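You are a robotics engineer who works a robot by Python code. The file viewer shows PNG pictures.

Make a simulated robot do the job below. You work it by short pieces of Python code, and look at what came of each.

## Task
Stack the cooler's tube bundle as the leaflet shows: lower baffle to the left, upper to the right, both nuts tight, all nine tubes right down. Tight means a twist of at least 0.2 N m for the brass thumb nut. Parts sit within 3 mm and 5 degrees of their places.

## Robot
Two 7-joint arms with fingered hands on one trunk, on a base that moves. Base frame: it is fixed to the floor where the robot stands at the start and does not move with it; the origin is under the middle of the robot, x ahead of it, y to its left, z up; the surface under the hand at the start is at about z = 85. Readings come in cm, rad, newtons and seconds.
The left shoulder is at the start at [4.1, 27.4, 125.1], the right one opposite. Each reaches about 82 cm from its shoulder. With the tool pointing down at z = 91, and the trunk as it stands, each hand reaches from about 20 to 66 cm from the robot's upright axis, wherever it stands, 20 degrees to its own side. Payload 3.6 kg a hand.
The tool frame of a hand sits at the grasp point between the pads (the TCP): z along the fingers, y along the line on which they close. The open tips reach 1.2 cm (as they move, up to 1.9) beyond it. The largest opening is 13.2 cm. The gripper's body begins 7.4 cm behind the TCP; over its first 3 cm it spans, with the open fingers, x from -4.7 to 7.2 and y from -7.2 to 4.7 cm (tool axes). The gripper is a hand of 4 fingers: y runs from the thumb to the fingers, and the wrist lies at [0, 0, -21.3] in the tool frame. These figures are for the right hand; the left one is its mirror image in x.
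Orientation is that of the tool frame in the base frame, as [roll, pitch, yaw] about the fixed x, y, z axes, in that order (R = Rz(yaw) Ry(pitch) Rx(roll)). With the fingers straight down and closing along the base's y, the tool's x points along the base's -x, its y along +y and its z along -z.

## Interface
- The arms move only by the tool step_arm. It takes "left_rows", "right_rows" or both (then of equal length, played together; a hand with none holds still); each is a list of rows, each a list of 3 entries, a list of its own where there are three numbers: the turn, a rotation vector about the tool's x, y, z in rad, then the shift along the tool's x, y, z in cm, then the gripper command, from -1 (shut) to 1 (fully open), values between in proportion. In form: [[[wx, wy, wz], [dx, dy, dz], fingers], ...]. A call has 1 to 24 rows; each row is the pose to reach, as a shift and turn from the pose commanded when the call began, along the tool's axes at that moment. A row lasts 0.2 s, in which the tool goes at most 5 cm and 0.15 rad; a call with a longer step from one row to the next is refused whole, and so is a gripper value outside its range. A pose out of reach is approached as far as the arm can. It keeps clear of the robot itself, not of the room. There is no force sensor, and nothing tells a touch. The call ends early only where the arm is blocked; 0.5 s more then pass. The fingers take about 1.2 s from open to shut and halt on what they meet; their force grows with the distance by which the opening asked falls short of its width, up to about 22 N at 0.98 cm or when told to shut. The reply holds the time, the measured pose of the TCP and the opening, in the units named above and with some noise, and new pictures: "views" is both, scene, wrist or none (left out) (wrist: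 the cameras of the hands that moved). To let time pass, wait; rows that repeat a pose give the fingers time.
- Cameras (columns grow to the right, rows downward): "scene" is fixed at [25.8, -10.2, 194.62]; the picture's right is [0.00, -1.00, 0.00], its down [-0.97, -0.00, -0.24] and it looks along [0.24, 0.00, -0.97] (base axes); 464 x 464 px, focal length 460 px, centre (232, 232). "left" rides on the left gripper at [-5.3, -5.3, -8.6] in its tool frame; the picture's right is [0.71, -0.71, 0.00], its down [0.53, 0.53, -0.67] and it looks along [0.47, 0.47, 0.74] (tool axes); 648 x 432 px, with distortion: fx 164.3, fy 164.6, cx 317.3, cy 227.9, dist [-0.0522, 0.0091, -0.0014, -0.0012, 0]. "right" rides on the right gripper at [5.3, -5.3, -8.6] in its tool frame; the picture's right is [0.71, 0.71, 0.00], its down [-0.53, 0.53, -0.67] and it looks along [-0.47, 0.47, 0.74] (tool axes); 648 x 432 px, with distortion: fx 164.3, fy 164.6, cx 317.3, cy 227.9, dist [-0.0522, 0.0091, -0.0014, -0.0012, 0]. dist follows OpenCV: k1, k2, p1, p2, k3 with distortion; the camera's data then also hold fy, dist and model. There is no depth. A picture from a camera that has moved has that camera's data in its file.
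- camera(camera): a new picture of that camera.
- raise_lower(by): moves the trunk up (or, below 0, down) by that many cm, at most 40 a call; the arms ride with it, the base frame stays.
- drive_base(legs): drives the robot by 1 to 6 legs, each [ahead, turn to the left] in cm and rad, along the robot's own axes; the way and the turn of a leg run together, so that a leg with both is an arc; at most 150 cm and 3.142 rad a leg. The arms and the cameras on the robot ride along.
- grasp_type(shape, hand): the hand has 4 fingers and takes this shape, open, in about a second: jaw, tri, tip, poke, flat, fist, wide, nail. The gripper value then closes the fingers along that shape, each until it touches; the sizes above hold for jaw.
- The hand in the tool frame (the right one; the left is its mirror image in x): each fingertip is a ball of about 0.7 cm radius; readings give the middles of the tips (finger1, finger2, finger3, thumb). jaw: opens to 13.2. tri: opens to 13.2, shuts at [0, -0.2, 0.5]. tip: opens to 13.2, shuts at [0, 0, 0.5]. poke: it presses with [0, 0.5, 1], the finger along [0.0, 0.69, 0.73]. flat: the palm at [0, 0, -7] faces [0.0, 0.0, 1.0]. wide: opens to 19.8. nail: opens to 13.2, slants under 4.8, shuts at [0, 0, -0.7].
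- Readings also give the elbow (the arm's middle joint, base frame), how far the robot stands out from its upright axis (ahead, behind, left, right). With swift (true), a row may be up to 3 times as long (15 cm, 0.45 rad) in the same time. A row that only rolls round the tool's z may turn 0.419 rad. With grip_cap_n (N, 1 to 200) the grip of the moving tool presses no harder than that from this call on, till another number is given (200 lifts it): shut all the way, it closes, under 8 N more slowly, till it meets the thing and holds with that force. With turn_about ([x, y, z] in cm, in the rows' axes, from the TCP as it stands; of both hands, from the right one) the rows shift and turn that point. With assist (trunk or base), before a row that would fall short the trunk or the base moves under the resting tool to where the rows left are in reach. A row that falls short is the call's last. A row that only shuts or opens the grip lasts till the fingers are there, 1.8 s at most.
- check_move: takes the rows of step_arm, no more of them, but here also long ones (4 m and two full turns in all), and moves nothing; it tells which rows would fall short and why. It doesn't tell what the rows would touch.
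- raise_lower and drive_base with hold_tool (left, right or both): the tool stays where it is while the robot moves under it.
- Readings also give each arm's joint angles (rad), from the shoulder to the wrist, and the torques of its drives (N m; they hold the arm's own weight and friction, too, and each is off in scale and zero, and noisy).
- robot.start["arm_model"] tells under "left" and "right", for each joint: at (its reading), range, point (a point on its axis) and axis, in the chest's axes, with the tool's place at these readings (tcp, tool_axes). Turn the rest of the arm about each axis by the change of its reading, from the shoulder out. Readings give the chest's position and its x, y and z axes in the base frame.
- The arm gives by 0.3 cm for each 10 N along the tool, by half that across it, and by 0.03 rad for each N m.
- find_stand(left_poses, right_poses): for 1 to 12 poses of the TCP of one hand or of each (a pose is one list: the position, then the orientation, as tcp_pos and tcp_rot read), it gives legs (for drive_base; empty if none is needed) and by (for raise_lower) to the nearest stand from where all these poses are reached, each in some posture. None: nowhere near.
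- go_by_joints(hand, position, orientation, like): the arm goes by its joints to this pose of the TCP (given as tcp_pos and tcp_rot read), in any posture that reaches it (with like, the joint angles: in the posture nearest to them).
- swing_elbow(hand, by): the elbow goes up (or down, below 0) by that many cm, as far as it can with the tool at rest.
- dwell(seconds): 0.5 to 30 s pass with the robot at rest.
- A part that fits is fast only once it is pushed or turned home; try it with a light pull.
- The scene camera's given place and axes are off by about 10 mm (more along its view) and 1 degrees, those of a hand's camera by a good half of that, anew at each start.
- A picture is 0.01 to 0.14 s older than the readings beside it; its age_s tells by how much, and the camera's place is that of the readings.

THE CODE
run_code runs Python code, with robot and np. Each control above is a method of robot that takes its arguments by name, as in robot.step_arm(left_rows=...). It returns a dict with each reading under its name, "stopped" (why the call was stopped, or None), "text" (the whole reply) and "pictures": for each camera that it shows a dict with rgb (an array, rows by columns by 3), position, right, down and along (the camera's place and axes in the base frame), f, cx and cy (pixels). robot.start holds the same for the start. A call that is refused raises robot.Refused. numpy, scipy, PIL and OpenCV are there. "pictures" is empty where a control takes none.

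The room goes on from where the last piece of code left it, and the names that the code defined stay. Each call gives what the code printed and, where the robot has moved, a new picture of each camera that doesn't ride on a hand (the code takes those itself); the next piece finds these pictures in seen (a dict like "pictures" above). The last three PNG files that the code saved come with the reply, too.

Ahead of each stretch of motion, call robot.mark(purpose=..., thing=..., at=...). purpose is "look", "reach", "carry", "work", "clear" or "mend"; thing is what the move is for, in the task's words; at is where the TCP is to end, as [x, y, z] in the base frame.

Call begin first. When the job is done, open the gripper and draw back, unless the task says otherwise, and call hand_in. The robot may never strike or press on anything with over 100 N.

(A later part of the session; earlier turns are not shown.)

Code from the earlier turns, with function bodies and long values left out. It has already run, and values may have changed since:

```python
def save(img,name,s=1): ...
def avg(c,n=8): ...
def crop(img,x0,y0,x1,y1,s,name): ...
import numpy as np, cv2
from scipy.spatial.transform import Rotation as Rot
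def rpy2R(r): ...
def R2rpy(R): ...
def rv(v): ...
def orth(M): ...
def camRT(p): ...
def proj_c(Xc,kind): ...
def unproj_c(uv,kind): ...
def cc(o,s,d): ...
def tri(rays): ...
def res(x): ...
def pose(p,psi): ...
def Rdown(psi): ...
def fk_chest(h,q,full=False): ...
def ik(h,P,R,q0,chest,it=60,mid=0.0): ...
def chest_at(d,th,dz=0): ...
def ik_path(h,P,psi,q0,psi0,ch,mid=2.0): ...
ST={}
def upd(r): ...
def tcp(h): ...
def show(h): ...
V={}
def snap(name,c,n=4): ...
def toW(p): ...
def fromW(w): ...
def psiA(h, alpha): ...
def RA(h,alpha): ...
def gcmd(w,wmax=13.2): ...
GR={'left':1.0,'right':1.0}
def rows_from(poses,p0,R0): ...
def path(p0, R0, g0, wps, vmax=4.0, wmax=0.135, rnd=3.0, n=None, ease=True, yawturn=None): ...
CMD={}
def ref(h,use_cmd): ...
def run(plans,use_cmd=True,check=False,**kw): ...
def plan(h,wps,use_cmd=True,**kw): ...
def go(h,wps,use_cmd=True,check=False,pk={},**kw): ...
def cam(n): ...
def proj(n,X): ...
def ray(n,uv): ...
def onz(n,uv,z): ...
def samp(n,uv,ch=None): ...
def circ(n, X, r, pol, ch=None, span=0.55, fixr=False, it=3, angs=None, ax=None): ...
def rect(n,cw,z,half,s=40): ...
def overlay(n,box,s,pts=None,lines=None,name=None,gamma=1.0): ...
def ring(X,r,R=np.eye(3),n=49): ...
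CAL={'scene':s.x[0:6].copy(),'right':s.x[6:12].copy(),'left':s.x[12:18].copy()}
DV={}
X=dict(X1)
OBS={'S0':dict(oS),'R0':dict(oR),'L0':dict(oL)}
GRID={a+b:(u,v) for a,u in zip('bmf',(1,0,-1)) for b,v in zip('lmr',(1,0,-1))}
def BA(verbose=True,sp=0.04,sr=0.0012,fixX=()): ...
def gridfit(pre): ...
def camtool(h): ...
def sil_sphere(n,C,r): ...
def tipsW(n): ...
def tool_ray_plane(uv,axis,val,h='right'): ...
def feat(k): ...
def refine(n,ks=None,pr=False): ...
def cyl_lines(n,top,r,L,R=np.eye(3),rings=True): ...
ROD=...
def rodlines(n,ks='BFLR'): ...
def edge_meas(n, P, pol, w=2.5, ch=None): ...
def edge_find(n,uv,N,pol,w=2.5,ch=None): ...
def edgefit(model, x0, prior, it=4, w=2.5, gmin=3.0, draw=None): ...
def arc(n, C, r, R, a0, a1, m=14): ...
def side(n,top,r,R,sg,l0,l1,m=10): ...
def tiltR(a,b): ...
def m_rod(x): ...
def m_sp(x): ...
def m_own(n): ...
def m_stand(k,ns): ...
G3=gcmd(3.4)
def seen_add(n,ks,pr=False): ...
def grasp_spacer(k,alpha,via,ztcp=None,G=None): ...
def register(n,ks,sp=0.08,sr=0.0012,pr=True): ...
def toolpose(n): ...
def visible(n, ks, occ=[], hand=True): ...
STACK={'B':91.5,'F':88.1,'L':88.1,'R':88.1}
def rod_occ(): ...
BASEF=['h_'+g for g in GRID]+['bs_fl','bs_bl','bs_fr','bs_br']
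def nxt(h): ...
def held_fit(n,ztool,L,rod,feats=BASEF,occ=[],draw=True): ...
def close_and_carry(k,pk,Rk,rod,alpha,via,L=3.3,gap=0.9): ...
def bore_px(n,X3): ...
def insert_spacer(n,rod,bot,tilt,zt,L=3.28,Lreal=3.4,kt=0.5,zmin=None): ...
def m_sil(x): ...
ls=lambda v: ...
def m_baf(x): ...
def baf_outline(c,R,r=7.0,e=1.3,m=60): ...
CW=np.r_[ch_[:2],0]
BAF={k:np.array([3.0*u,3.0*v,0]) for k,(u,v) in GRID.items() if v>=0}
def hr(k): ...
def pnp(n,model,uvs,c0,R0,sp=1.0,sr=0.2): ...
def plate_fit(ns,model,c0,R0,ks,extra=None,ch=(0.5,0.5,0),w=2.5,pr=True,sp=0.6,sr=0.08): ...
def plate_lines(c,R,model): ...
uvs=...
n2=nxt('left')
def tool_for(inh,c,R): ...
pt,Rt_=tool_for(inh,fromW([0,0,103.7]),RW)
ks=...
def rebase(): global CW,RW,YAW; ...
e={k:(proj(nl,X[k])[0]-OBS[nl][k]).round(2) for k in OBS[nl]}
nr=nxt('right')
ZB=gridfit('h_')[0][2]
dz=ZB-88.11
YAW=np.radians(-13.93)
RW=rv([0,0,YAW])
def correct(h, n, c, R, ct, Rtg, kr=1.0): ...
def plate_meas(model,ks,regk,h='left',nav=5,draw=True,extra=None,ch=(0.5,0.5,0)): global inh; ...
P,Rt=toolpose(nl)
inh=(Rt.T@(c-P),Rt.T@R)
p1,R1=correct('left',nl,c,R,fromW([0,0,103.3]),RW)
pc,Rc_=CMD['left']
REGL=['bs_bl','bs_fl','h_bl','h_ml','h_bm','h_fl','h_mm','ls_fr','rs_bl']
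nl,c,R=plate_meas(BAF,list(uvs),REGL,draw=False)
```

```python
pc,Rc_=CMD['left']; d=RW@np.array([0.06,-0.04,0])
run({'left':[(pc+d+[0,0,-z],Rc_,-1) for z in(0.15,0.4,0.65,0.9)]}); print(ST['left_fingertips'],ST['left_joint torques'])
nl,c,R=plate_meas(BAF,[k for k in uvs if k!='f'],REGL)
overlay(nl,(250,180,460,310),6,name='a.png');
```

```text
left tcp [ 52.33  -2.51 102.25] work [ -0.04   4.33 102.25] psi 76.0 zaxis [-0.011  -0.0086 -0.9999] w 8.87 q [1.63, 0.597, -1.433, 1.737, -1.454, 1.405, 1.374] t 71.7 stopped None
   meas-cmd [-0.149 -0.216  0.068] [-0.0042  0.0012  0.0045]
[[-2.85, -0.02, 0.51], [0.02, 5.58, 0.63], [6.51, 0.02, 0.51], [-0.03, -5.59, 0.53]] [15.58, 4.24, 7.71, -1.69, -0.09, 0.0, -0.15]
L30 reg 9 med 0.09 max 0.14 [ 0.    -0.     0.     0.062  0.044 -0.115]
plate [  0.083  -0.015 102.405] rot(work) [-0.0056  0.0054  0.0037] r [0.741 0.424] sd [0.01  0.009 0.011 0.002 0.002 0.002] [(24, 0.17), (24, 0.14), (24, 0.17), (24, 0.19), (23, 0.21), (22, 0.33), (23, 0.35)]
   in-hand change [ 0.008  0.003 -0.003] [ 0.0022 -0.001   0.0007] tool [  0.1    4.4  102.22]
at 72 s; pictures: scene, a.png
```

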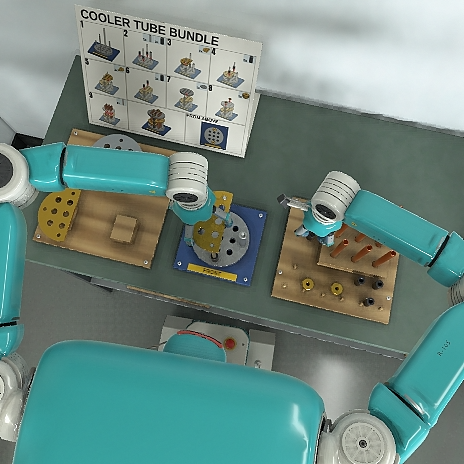

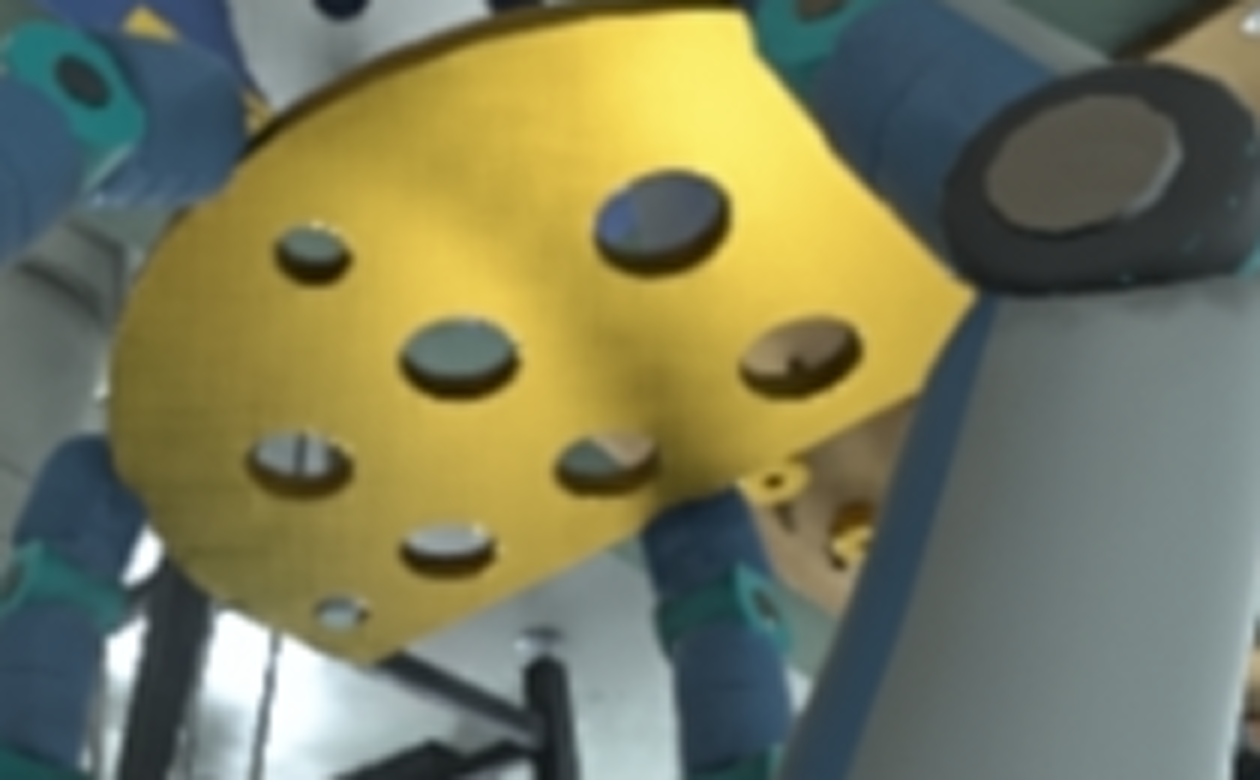

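```python
pc,Rc_=CMD['left']
go('left',[(pc+RW@[-0.03,0,-8.5],Rc_,-1)],pk=dict(vmax=1.5)); print(ST['left_fingertips'],ST['left_joint torques'])
nl,c,R=plate_meas(BAF,[k for k in uvs if k!='f'],['bs_bl','ls_fr','h_bl','rs_bl'])
```

```text
left tcp [52.41 -2.38 93.68] work [ 0.01  4.48 93.68] psi 76.1 zaxis [-0.0037 -0.0042 -1.    ] w 8.83 q [1.503, 0.527, -1.534, 1.696, -1.611, 1.293, 1.388] t 73.8 stopped None
   meas-cmd [-0.072 -0.071 -0.002] [ 0.0018 -0.0048  0.0055]
[[-2.85, -0.02, 0.51], [0.02, 5.58, 0.63], [6.43, 0.07, 0.48], [-0.03, -5.61, 0.5]] [15.29, 3.3, 7.33, -1.29, -0.06, -0.04, -0.18]
L31 reg 3 med 0.09 max 0.18 [-0.    -0.    -0.    -0.056  0.04  -0.004]
plate [ 0.02  -0.    94.331] rot(work) [-0.102  -0.0046  0.0016] r [0.739 0.434] sd [0.009 0.008 0.009 0.002 0.002 0.002] [(24, 0.28), (24, 0.3), (20, 0.22), (24, 0.08), (24, 0.21), (24, 0.09), (24, 0.2)]
   in-hand change [-0.032  0.04   0.506] [-0.1013 -0.0028 -0.002 ] tool [ 0.07  4.38 93.66]
at 74 s; pictures: scene, a.png
```

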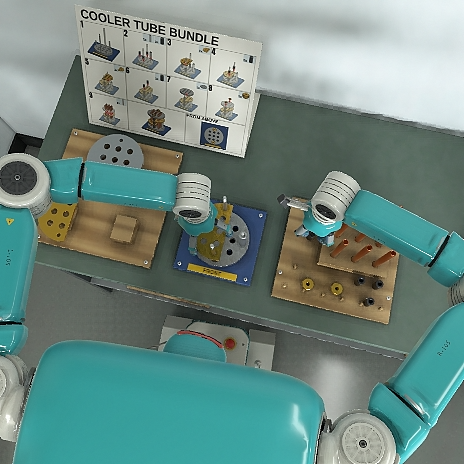

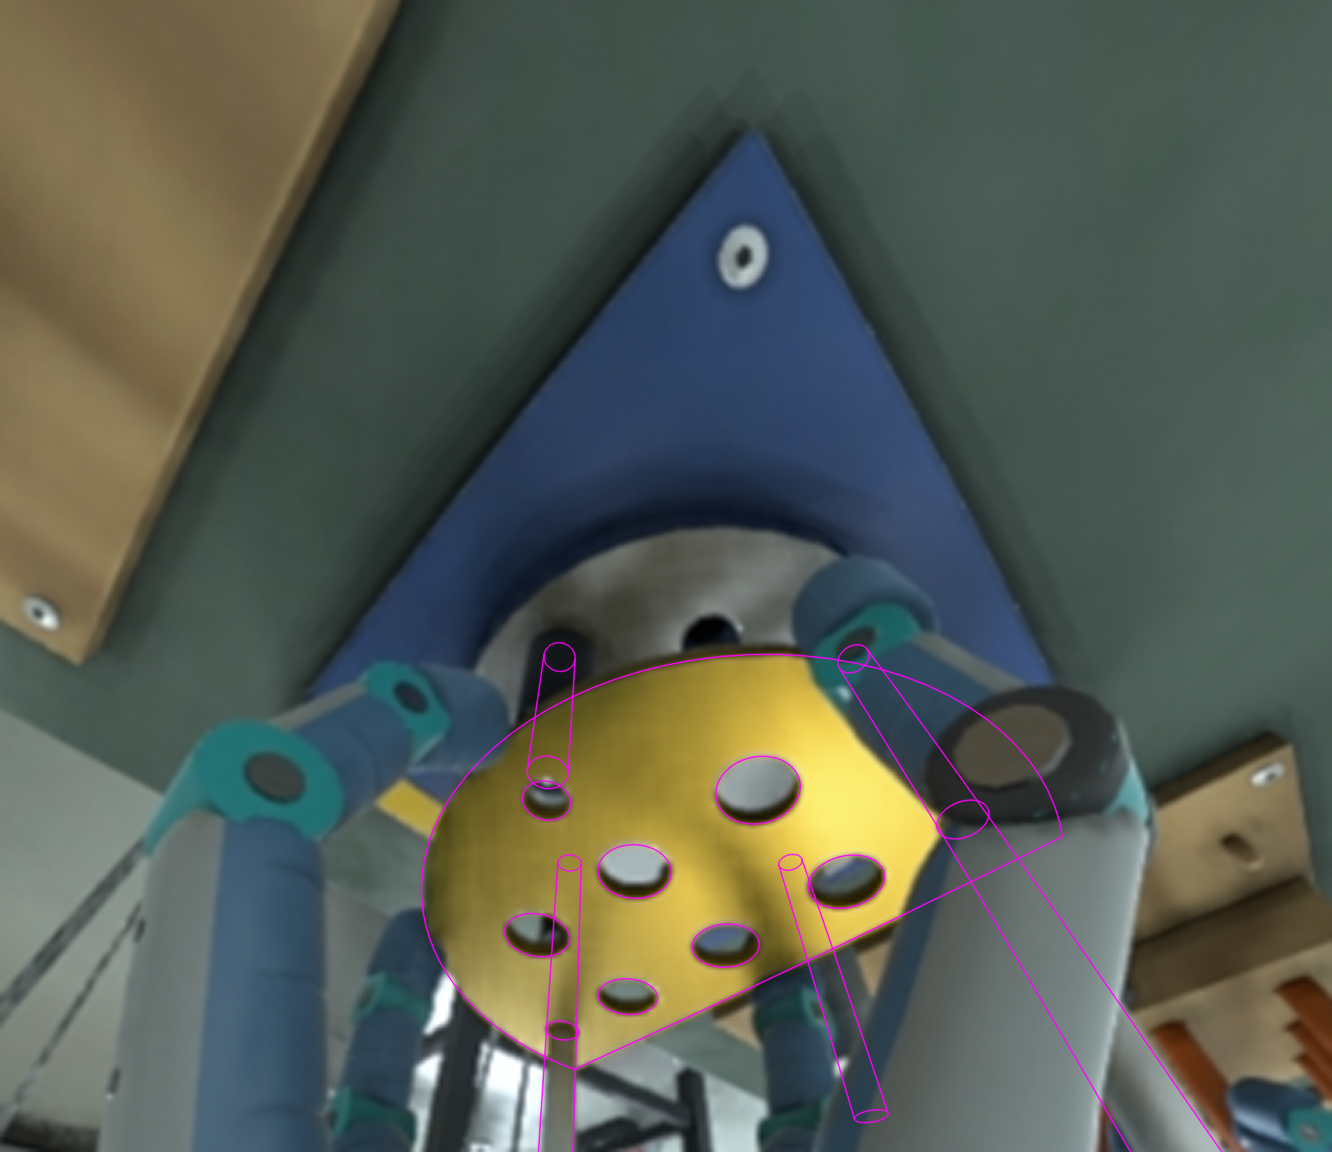

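```python
pc,Rc_=CMD['left']; P,Rt=toolpose(nl)
pl=[]
for s_,z in((0.25,0.0),(0.5,0.1),(0.75,0.25),(1,0.5),(1,0.8),(1,1.1),(1,1.35)):
    Rr=RW@rv([0.098*s_,0,0])@RW.T; pl.append((pc+(Rr-np.eye(3))@(P-c+[0,0,0.25])+[0,0,-z],Rr@Rc_,-1))
run({'left':pl}); print(ST['left_fingertips'],ST['left_joint torques'])
nl,c,R=plate_meas(BAF,[k for k in uvs if k not in('f','l')],['bs_bl','ls_fr','h_bl','rs_bl'])
```

```text
left tcp [52.46 -2.57 92.95] work [ 0.1   4.3  92.95] psi 75.9 zaxis [ 0.0175  0.0883 -0.9959] w 8.86 q [1.527, 0.459, -1.571, 1.641, -1.611, 1.356, 1.405] t 75.7 stopped None
   meas-cmd [ 0.022 -0.264  0.187] [-0.0012 -0.0033  0.0022]
[[-2.85, -0.02, 0.51], [0.02, 5.58, 0.63], [6.43, 0.07, 0.48], [-0.02, -5.57, 0.64]] [15.67, 3.95, 7.4, -0.88, -0.13, 0.17, -0.08]
L32 reg 3 med 0.09 max 0.18 [-0.001 -0.     0.001  0.021 -0.062 -0.039]
plate [ 0.014  0.044 93.127] rot(work) [-0.0075 -0.0036  0.0022] r [0.737 0.45 ] sd [0.013 0.011 0.015 0.003 0.003 0.002] [(24, 0.19), (24, 0.5), (24, 0.15), (24, 0.5), (22, 0.26), (24, 0.42)]
   in-hand change [0.022 0.016 0.034] [-0.0024 -0.0004  0.0026] tool [ 0.05  4.45 92.85]
at 76 s; pictures: scene, a.png
```

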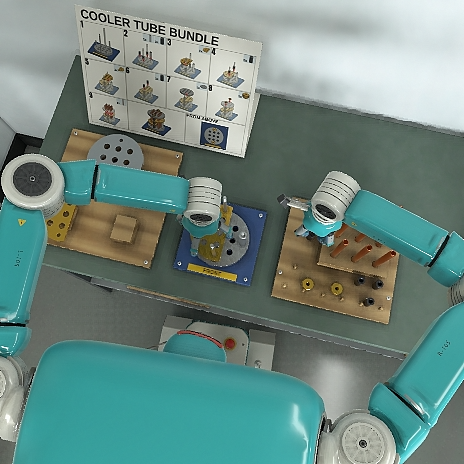

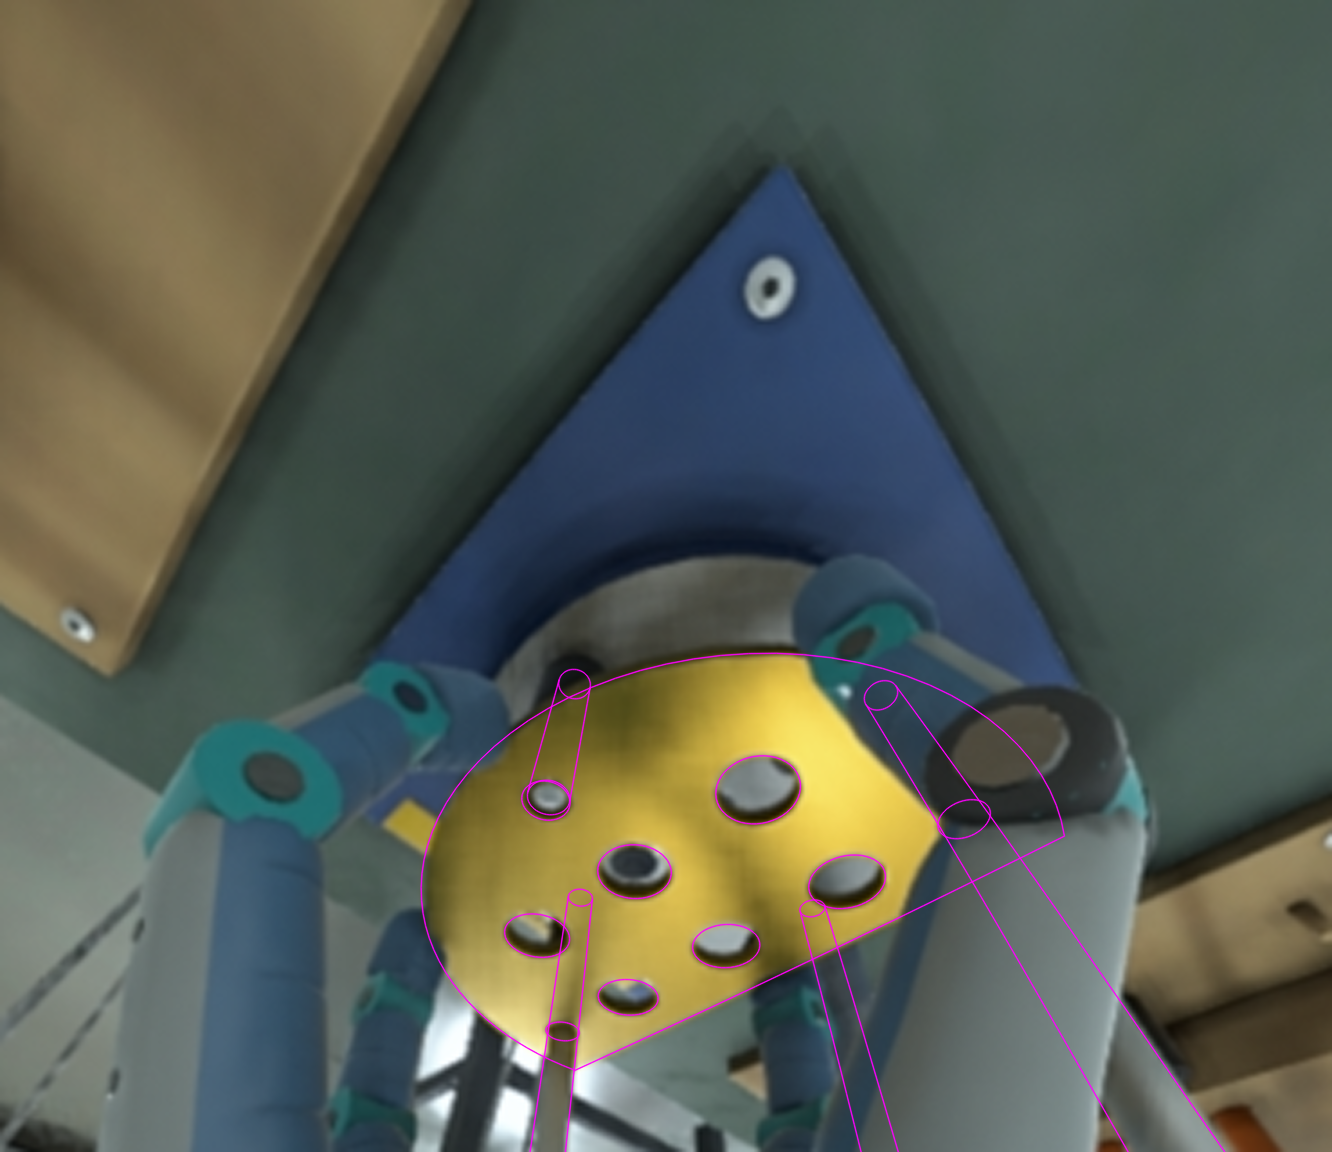

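```python
pc,Rc_=CMD['left']
run({'left':[(pc+[0,0,-z],Rc_,-1) for z in(0.3,0.6,0.9,1.15)]})
nl,c,R=plate_meas(BAF,[k for k in uvs if k not in('f','l')],['bs_bl','ls_fr','rs_bl'],draw=False,nav=3)
if c[2]<92.35:
    robot.mark(purpose='clear',thing='lower baffle',at=(CMD['left'][0]+[0,0,13]).round(1).tolist())
    run({'left':[(*CMD['left'],gcmd(12.9))]}); print(ST['left_fingertips'])
    nl=nxt('left'); snap(nl,'left',4); register(nl,['bs_bl','ls_fr','rs_bl'])
    c,R=plate_fit([nl],BAF,c,R,{nl:[k for k in uvs if k not in('f','l')]})
    overlay(nl,(150,0,520,320),3.6,lines=plate_lines(c,R,BAF),name='a.png');
```

```text
left tcp [52.46 -2.29 91.78] work [ 0.04  4.58 91.78] psi 75.9 zaxis [ 0.0175  0.0883 -0.9959] w 8.82 q [1.51, 0.449, -1.583, 1.625, -1.628, 1.344, 1.403] t 77.0 stopped None
   meas-cmd [-0.045  0.008  0.167] [-0.0012 -0.0033  0.0022]
L33 reg 3 med 0.11 max 0.20 [-0.001 -0.     0.001  0.077 -0.041  0.052]
plate [ 0.018  0.027 92.05 ] rot(work) [ 0.0028 -0.0007  0.002 ] r [0.739 0.45 ] sd [0.012 0.01  0.014 0.003 0.003 0.002] [(24, 0.15), (24, 0.2), (24, 0.12), (23, 0.28), (20, 0.17), (21, 0.21)]
   in-hand change [-0.007 -0.036  0.008] [ 0.0084  0.0049 -0.0004] tool [ 0.06  4.47 91.77]
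left tcp [52.42 -2.47 91.6 ] work [ 0.04  4.39 91.6 ] psi 75.9 zaxis [ 0.0155  0.0888 -0.9959] w 12.9 q [1.506, 0.445, -1.585, 1.623, -1.63, 1.342, 1.401] t 78.7 stopped None
   meas-cmd [-0.041 -0.176 -0.013] [-0.0012 -0.0013  0.0024]
[[-7.04, 0.0, 0.45], [-0.01, 7.09, 0.6], [7.2, 0.01, 0.5], [-0.01, -7.16, 0.55]]
L34 reg 3 med 0.08 max 0.19 [-0.001 -0.     0.    -0.106  0.039  0.023]
plate [ 0.039  0.02  92.047] rot(work) [0.0023 0.0014 0.0029] r [0.742 0.45 ] sd [0.013 0.01  0.013 0.003 0.002 0.002] [(24, 0.13), (24, 0.15), (24, 0.16), (23, 0.25), (20, 0.2), (20, 0.23)]
at 79 s; pictures: scene, a.png
```

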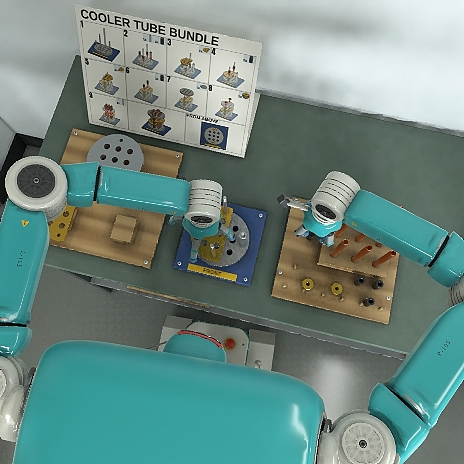

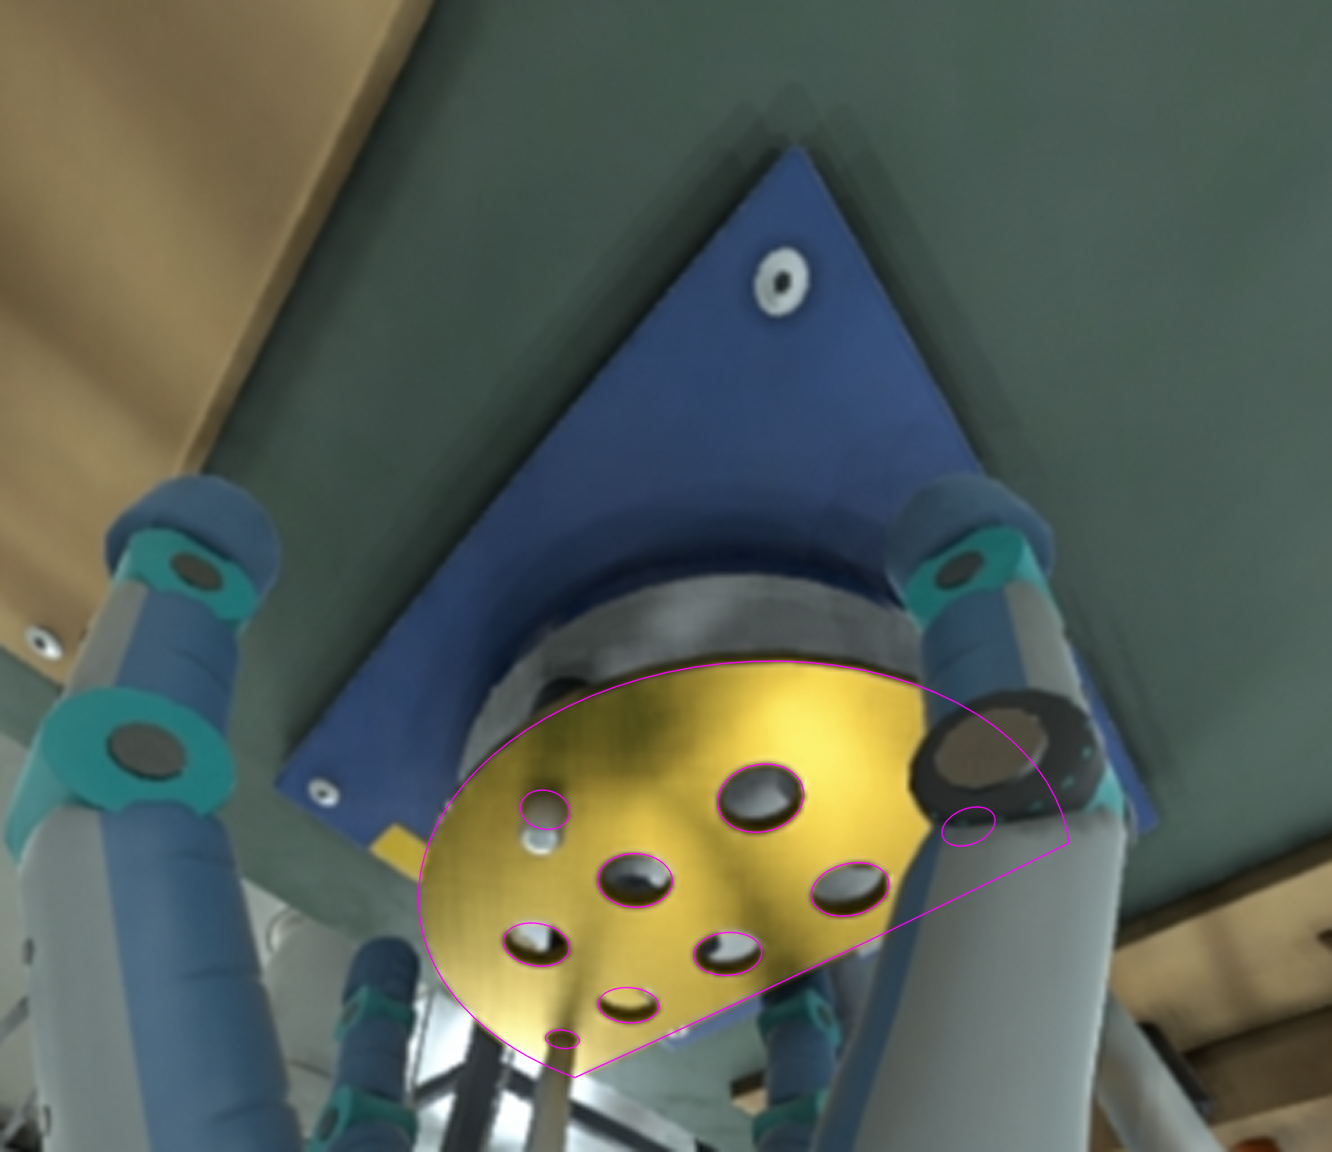

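```python
for k in 'BFL': STACK[k]=92.05
for g in GRID:
    if GRID[g][1]>=0: X['a_lo'+g]=c+R@BAF[g]
cb,_,yb=gridfit('b_'); print(toW(cb),yb)
cB=3.2; pgb=cb+RW@np.array([0,cB,0]); pgb[2]=cb[2]-0.15
pc,Rc_=CMD['left']; RL=RA('left',45)
plL=plan('left',[(pc+RW@[0,0.2,3.5],Rc_,gcmd(12.9),2),(pc+RW@[0,2.5,7.5],RL,1.0),(pgb+RW@[0,-6,9],RL,1.0),(pgb+[0,0,7],RL,1.0)],use_cmd=False)
pk=np.r_[X['k1'][:2],X['k1'][2]-0.38]; Rk=RA('right',85)
plR=plan('right',[(pk+[0,0,1.5],Rk,G3,2),(pk,Rk,G3,1.5)],use_cmd=False)
plR=[(*tcp('right'),G3)]*(len(plL)-len(plR))+plR
robot.mark(purpose='reach',thing='black spacer (left hand: upper baffle)',at=pk.round(1).tolist())
run({'left':plL,'right':plR},use_cmd=False)
nl=nxt('left'); snap(nl,'left',4)
n0=nxt('right'); snap(n0,'right',3); register(n0,visible(n0,['rs_fl','rs_bl','k1','n1','n2','bs_br']))
print(toW(toolpose(n0)[0])-toW(X['k1']))
overlay(n0,(120,60,520,400),3,lines=cyl_lines(n0,X['k1'],0.87,3.3),gamma=0.7,name='a.png');
overlay(nl,(0,0,648,432),2,lines=[baf_outline(cb,RW,6.8,1.6)],name='b.png');
```

```text
[-3.49665713 37.47716157 89.90717369] -14.162974534189816
left tcp [58.03 33.82 96.74] work [-3.25 40.96 96.74] psi 76.0 zaxis [ 0.0054 -0.0014 -1.    ] w 13.1 q [1.281, 1.513, -1.52, 1.929, -1.517, 1.194, 0.59] t 81.9 stopped None
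   meas-cmd [ 0.245  0.287 -0.017] [-0.     -0.0056 -0.0021]
right tcp [ 51.77 -28.5   89.38] work [  5.68 -21.03  89.38] psi -153.9 zaxis [ 0.0002  0.0041 -1.    ] w 3.49 q [1.197, 0.876, -1.391, 1.74, -1.759, 1.314, -1.077] t 81.9 stopped None
   meas-cmd [-0.005  0.023  0.031] [0.004  0.0008 0.001 ]
R36 reg 3 med 0.14 max 0.23 [-0.    -0.    -0.     0.04  -0.025  0.086]
[-0.06334719  0.17192227 -0.33917469]
at 82 s; pictures: scene, a.png, b.png
```

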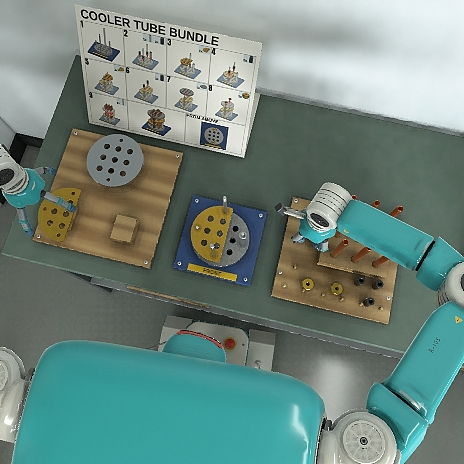

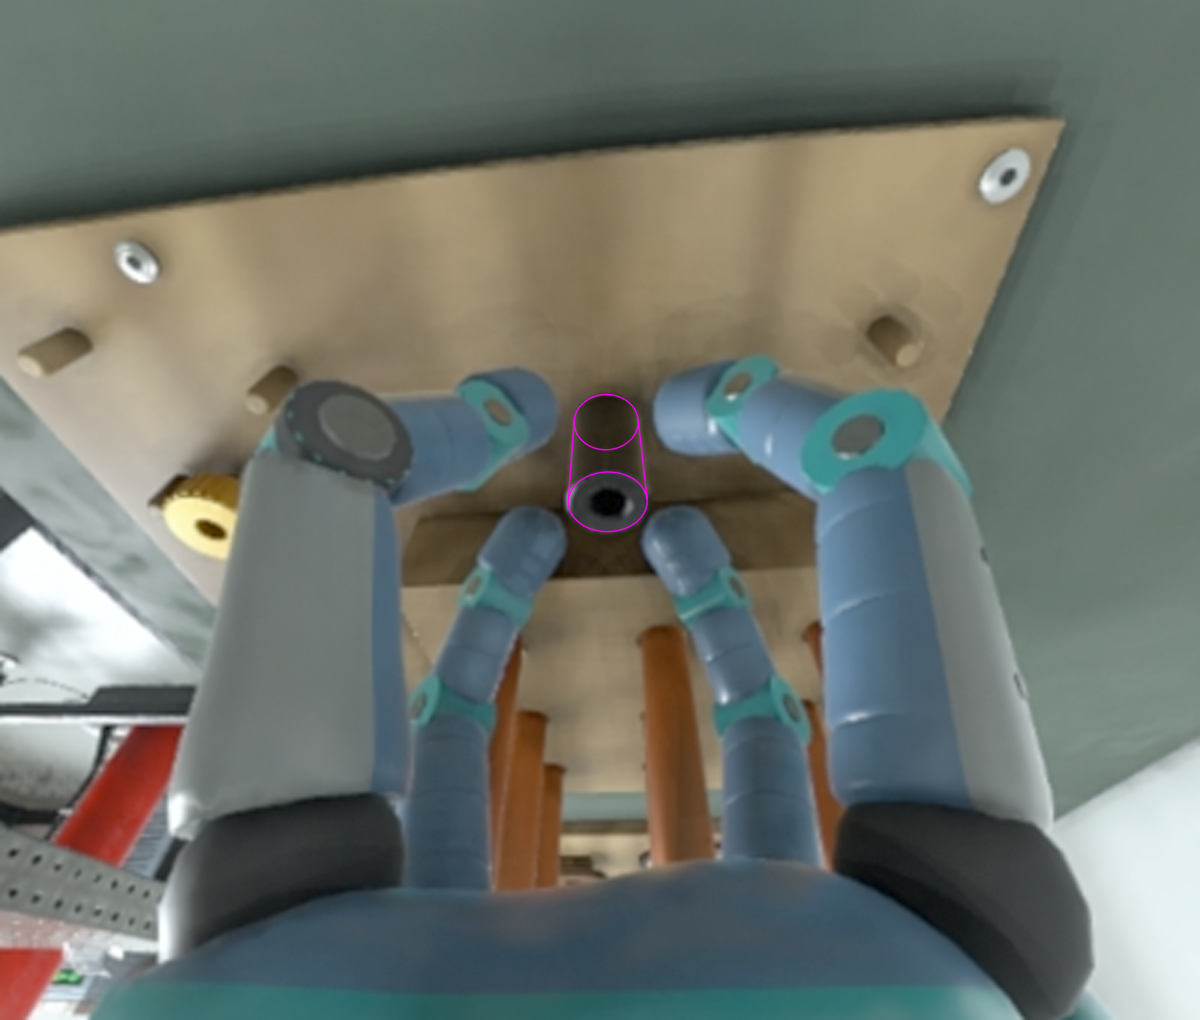

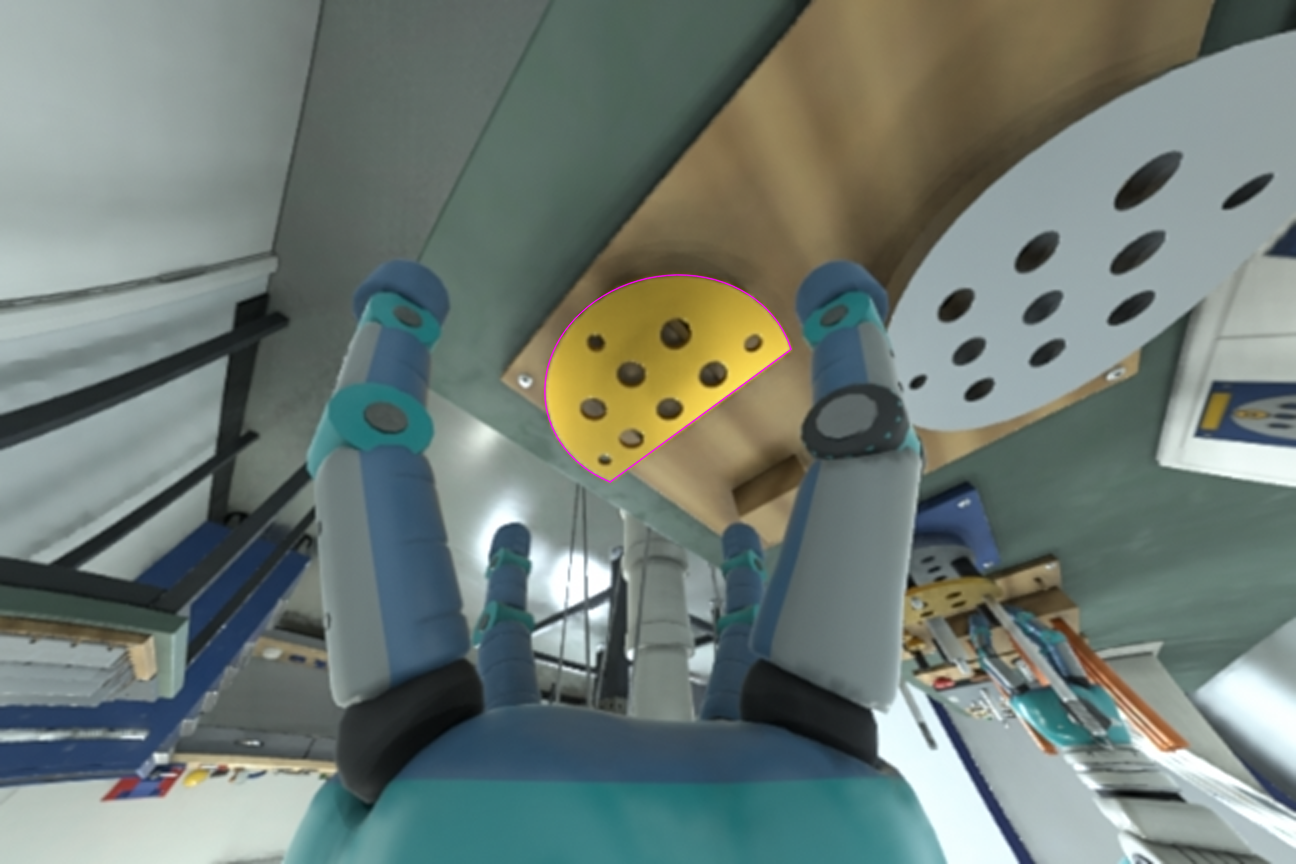

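```python
for k in list(X):
    if k.startswith('a_lo'): X['lo_'+k[4:]]=X.pop(k)
_feat=feat
def feat(k):
    if k[:3] in('lo_','up_'): return dict(r=0.74,pol=1,ch=(.7,.7,-.6))
    if k[:3]=='ts_': return dict(r=0.74,pol=1)
    return _feat(k)
LOF=[k for k in X if k[:3]=='lo_']; BS=['bs_fl','bs_bl','bs_fr','bs_br']
_last=n0
n,zt=close_and_carry('k1',pk,Rk,'B',90,[(fromW([5.6,-16,103]),RA('right',88),-1)])
print(zt); bot,tilt,top=held_fit(n,zt,3.28,'B',feats=BS+LOF+['ls_fr','rs_bl','rs_fl'])
print({k:(proj(n,X[k])[0]-OBS[n][k]).round(2) for k in OBS[n]})
```

```text
right tcp [ 51.76 -28.51  89.4 ] work [  5.67 -21.04  89.4 ] psi -153.9 zaxis [ 0.0002  0.0041 -1.    ] w 1.16 q [1.197, 0.878, -1.391, 1.742, -1.759, 1.314, -1.077] t 83.4 stopped None
   meas-cmd [-0.012  0.011  0.051] [0.004  0.0008 0.001 ]
right tcp [ 56.68  -8.11 106.28] work [  5.53  -0.06 106.28] psi -149.1 zaxis [-0.003   0.0012 -1.    ] w 1.04 q [1.627, 0.387, -1.258, 1.358, -1.503, 1.602, -0.988] t 86.3 stopped None
   meas-cmd [ 0.132 -0.057 -0.022] [ 0.0004  0.0032 -0.0023]
-0.3398392888597308
R37 reg 8 med 0.13 max 0.31 [ 0.     0.001  0.001 -0.012  0.099 -0.052]
tool [  5.5    0.11 106.35] top [  5.501   0.017 106.685] tilt [ 0.008 -0.015] r 0.86 bottom [  5.475   0.064 103.404] [(24, 0.32), (14, 0.14), (6, 0.34), (6, 0.18)]
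{'bs_fl': array([-0.28,  0.14]), 'bs_bl': array([-0.24, -0.01]), 'lo_bl': array([ 0.08, -0.27]), 'lo_bm': array([ 0.11, -0.11]), 'lo_ml': array([ 0.07, -0.02]), 'lo_mm': array([0.11, 0.02]), 'lo_fl': array([0.05, 0.07]), 'lo_fm': array([0.05, 0.04])}
at 86 s; pictures: scene, a.png
```

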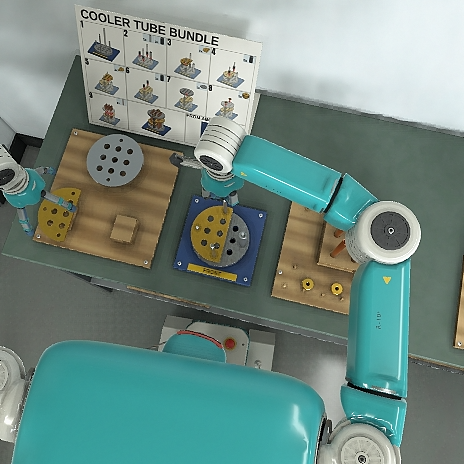

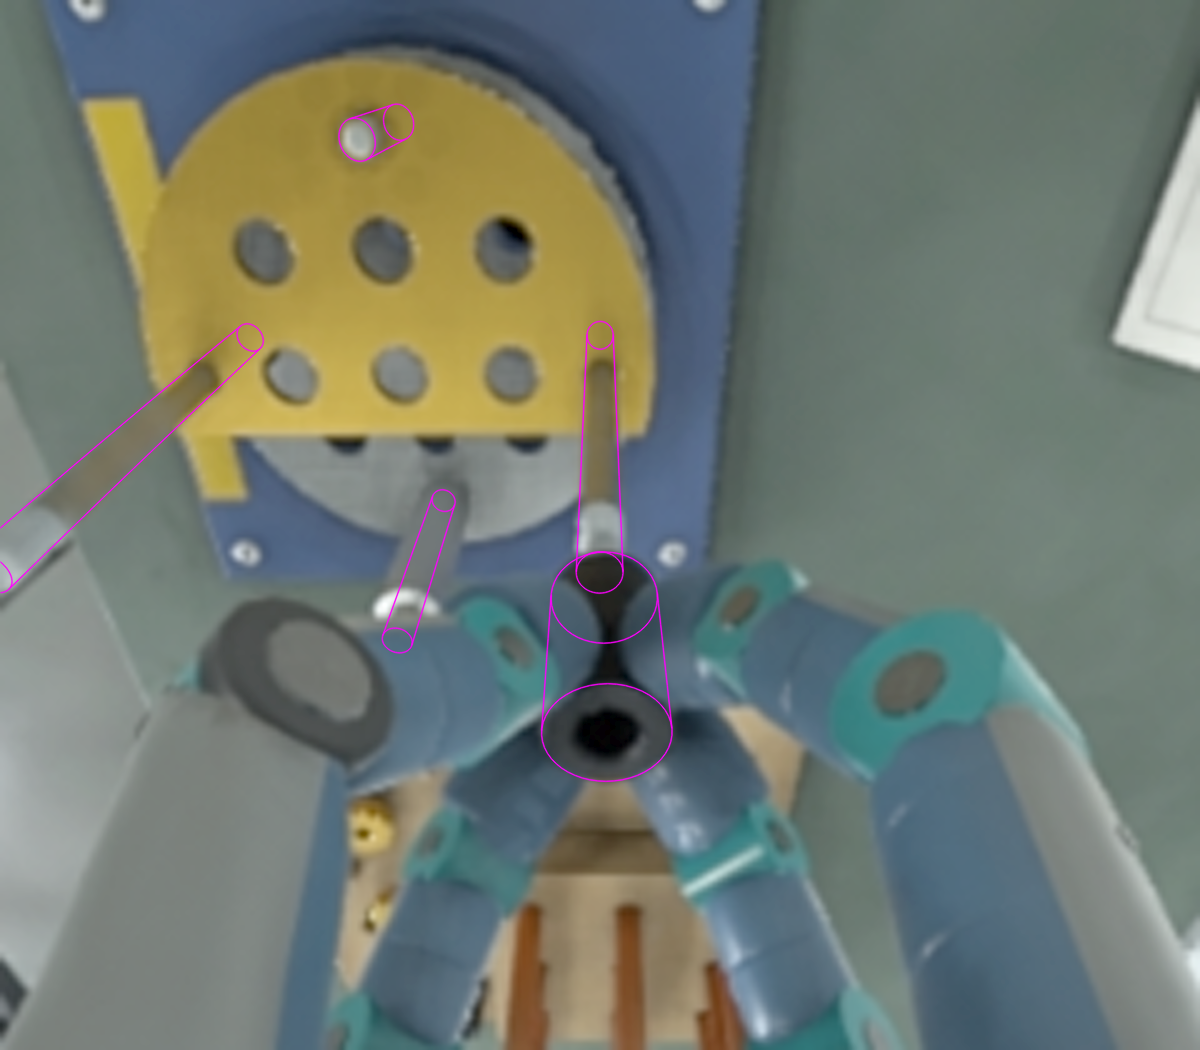

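```python
ok=insert_spacer(n,'B',bot,tilt,zt); print(ok,STACK)
if ok:
    pc,Rc_=CMD['right']
    pk,Rk=grasp_spacer('k7',90,[(np.r_[pc[:2],106.0],RA('right',90),G3),(fromW([-2,-14,106.5]),RA('right',90),G3),(fromW([-7,-32,100]),RA('right',90),G3)])
    n0=nxt('right'); snap(n0,'right',5); register(n0,visible(n0,['rs_fr','rs_fl','k7','k5','k6','n1','n2']))
    print(toW(toolpose(n0)[0])-toW(X['k7']))
    overlay(n0,(120,0,600,400),2.8,{k:X[k] for k in X if k[0] in 'kn'},lines=cyl_lines(n0,X['k7'],0.87,3.3),gamma=0.7,name='a.png');
```

```text
right tcp [ 56.74  -8.1  103.75] work [  5.59  -0.03 103.75] psi -149.0 zaxis [-0.0036 -0.0075 -1.    ] w 1.13 q [1.593, 0.374, -1.29, 1.363, -1.536, 1.571, -0.979] t 88.0 stopped None
   meas-cmd [0.275 0.01  0.01 ] [-0.0009  0.0057 -0.0013]
slip px [0 0] corr 0.95
right tcp [56.62 -8.13 96.14] work [ 5.48 -0.09 96.14] psi -149.1 zaxis [-0.0018 -0.0087 -1.    ] w 1.09 q [1.484, 0.326, -1.374, 1.337, -1.632, 1.457, -0.986] t 89.5 stopped None
   meas-cmd [ 0.166 -0.048 -0.002] [-0.0016  0.0035 -0.0023]
right tcp [56.61 -8.15 96.15] work [ 5.47 -0.11 96.15] psi -148.9 zaxis [-0.0036 -0.0075 -1.    ] w 3.29 q [1.484, 0.326, -1.374, 1.337, -1.632, 1.457, -0.986] t 90.7 stopped None
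   meas-cmd [ 0.161 -0.07   0.008] [-0.0009  0.0057 -0.0003]
True {'B': 95.45, 'F': 92.05, 'L': 92.05, 'R': np.float64(95.43223857175423)}
right tcp [ 35.6  -41.02  89.38] work [ -7.01 -37.07  89.38] psi -149.1 zaxis [-0.0048  0.0002 -1.    ] w 3.3 q [0.925, 1.484, -1.382, 2.264, -1.878, 1.143, -1.223] t 94.7 stopped None
   meas-cmd [0.045 0.061 0.032] [-0.001   0.0047 -0.0033]
[[2.35, -0.03, 0.56], [-0.09, 2.34, 0.54], [-2.41, 0.0, 0.56], [0.01, -2.29, 0.53]]
R40 reg 1 med 0.03 max 0.03 [-0.     0.     0.    -0.032 -0.024 -0.006]
[-0.08618117  0.1126873  -0.25864209]
at 95 s; pictures: scene, b.png, a.png
```

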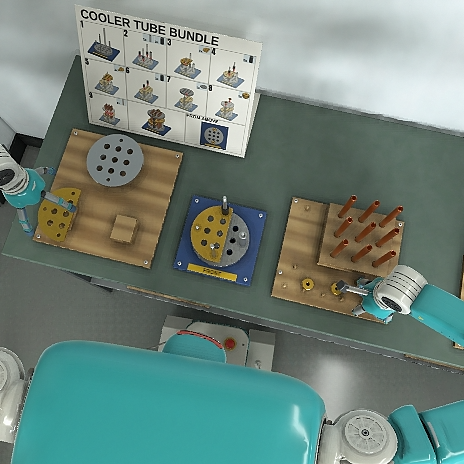

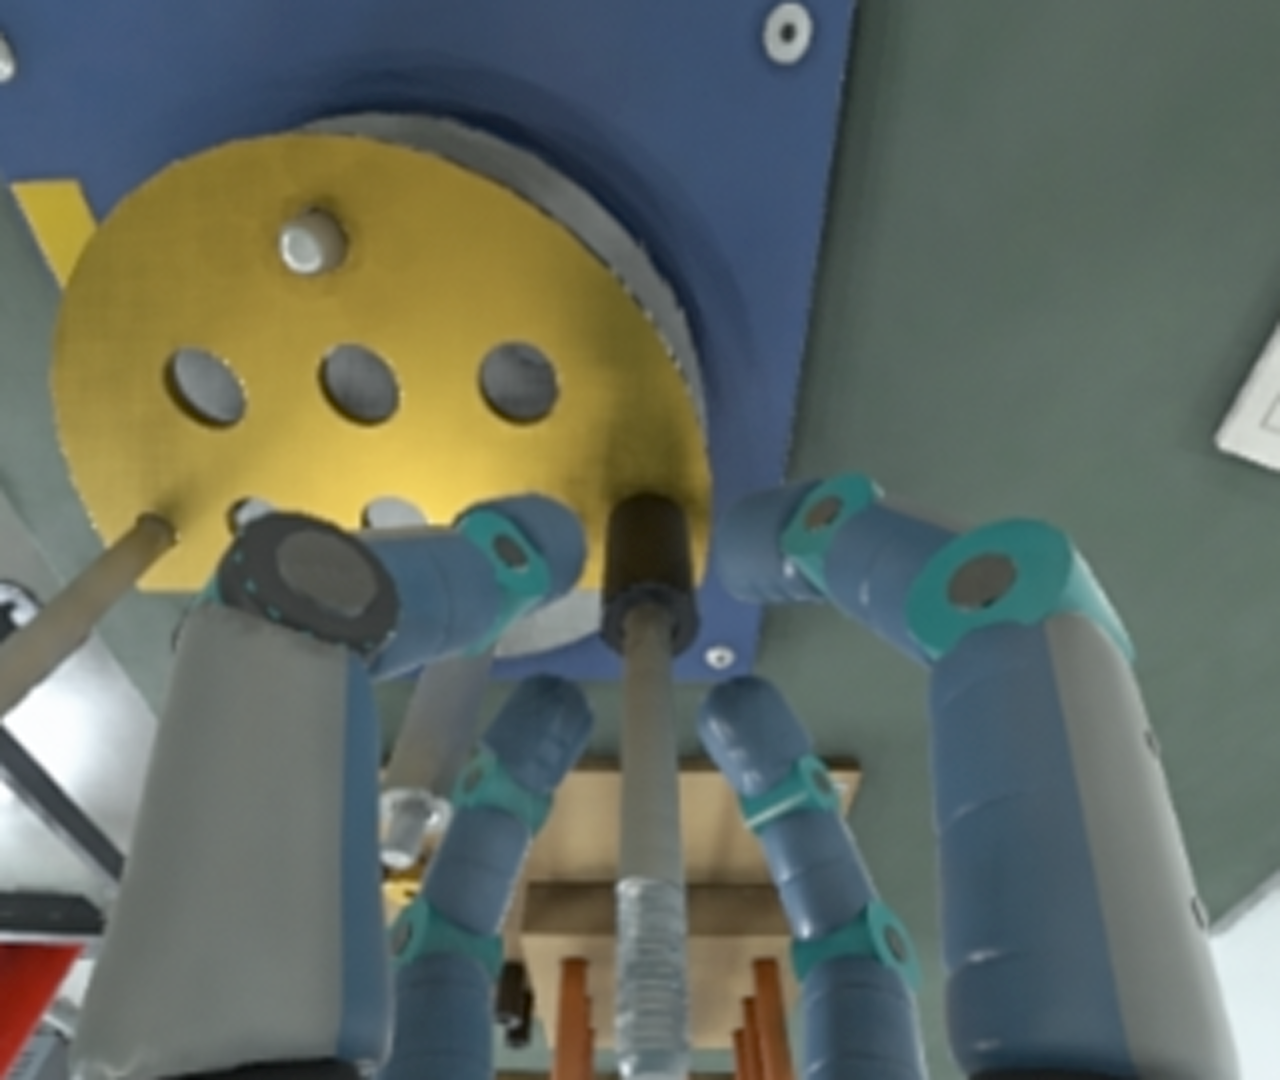

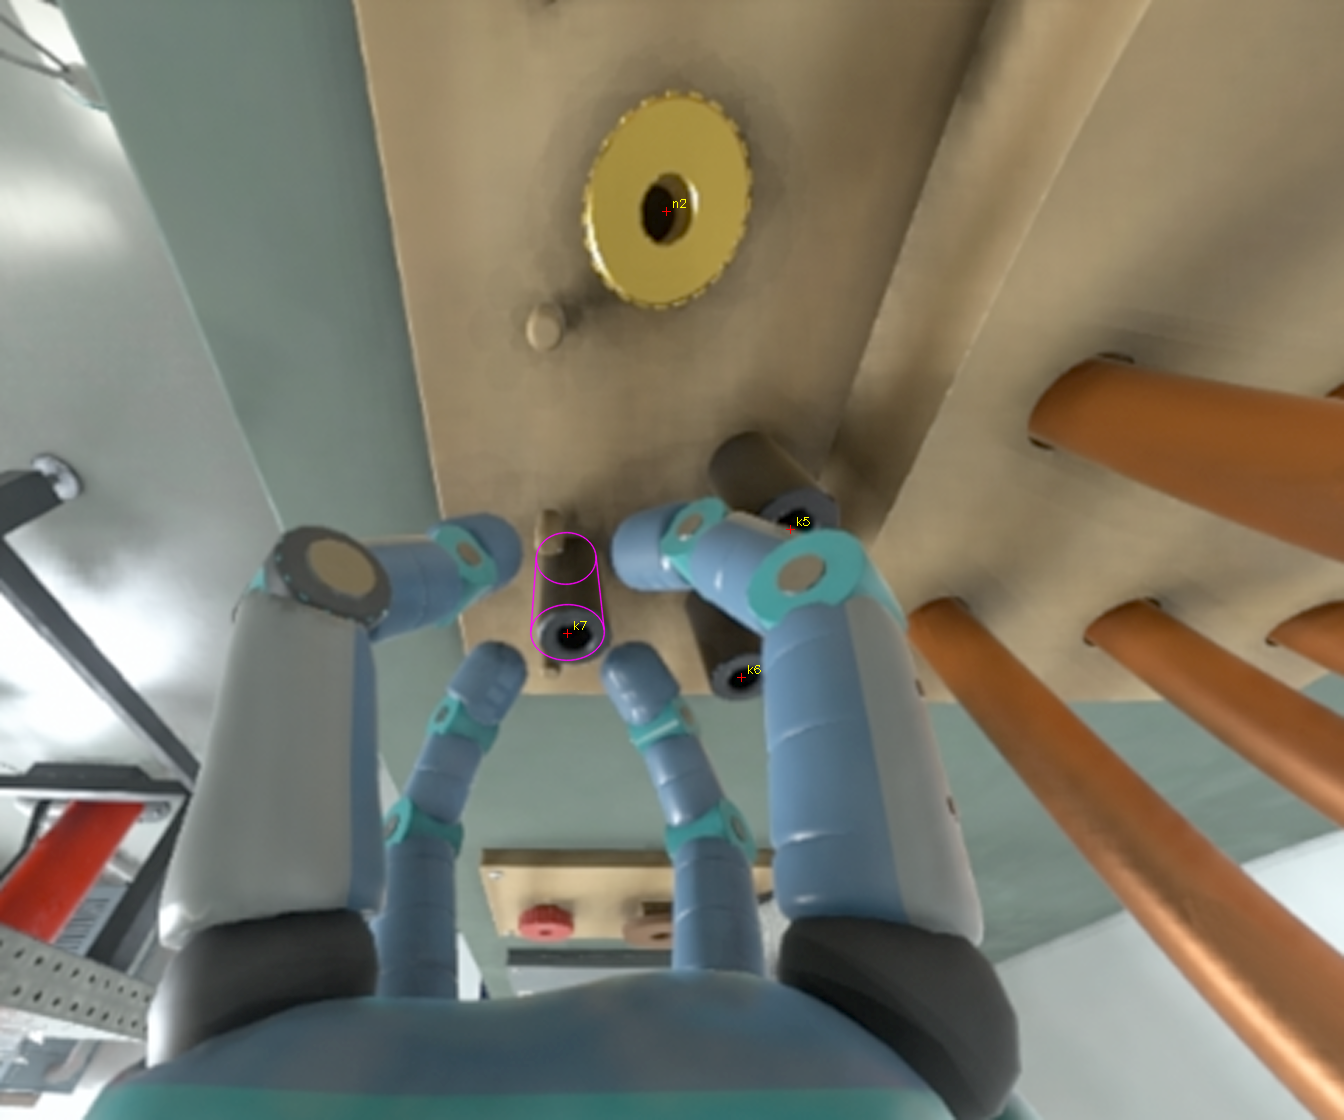

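```python
def centre_on(k,n0,thr=0.12,r=0.43,pol=1,ch=None):
    global pk
    c_,r_,rms,con=circ(n0,X[k],r,pol,ch=ch,span=0.9); X[k]=c_; d=(c_-toolpose(n0)[0])*[1,1,0]; print('offset',(RW.T@d).round(2),round(r_,2),round(rms,3))
    if np.linalg.norm(d)>thr:
        pc,Rc_=CMD['right']; run({'right':[(pc+d,Rc_,GR['right'])]}); pk=pk+d
centre_on('k7',n0)
n,zt=close_and_carry('k7',pk,Rk,'F',90,[(fromW([-6.5,-22,103]),RA('right',90),-1)])
print(zt); bot,tilt,top=held_fit(n,zt,3.28,'F',feats=BS+LOF+['ls_fr','rs_bl','rs_fl'])
```

```text
offset [ 0.24 -0.22  0.  ] 0.43 0.144
right tcp [ 35.76 -41.25  89.3 ] work [ -6.79 -37.26  89.3 ] psi -149.0 zaxis [-0.0048  0.0002 -1.    ] w 3.3 q [0.925, 1.484, -1.382, 2.253, -1.873, 1.14, -1.237] t 95.2 stopped None
   meas-cmd [ 0.012  0.1   -0.048] [-0.001   0.0047 -0.0013]
right tcp [ 35.76 -41.29  89.29] work [ -6.78 -37.3   89.29] psi -149.0 zaxis [-0.0048  0.0002 -1.    ] w 1.03 q [0.925, 1.484, -1.382, 2.253, -1.873, 1.14, -1.237] t 96.5 stopped None
   meas-cmd [ 0.022  0.062 -0.058] [-0.001   0.0047 -0.0013]
right tcp [ 46.13  -5.5  106.27] work [ -5.34  -0.06 106.27] psi -149.0 zaxis [ 0.0053 -0.001  -1.    ] w 1.04 q [1.63, 0.433, -1.243, 1.791, -1.485, 1.588, -0.595] t 100.0 stopped None
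   meas-cmd [ 0.064 -0.064 -0.113] [ 0.0003 -0.0054 -0.0013]
-0.2587885872827802
R41 reg 8 med 0.12 max 0.19 [-0.    -0.    -0.     0.056 -0.003  0.045]
tool [ -5.4   -0.03 106.38] top [ -5.137  -0.37  106.634] tilt [ 0.014 -0.041] r 0.897 bottom [ -5.185  -0.236 103.352] [(24, 0.53), (14, 0.21), (6, 0.25), (6, 0.28)]
at 100 s; pictures: scene, a.png
```

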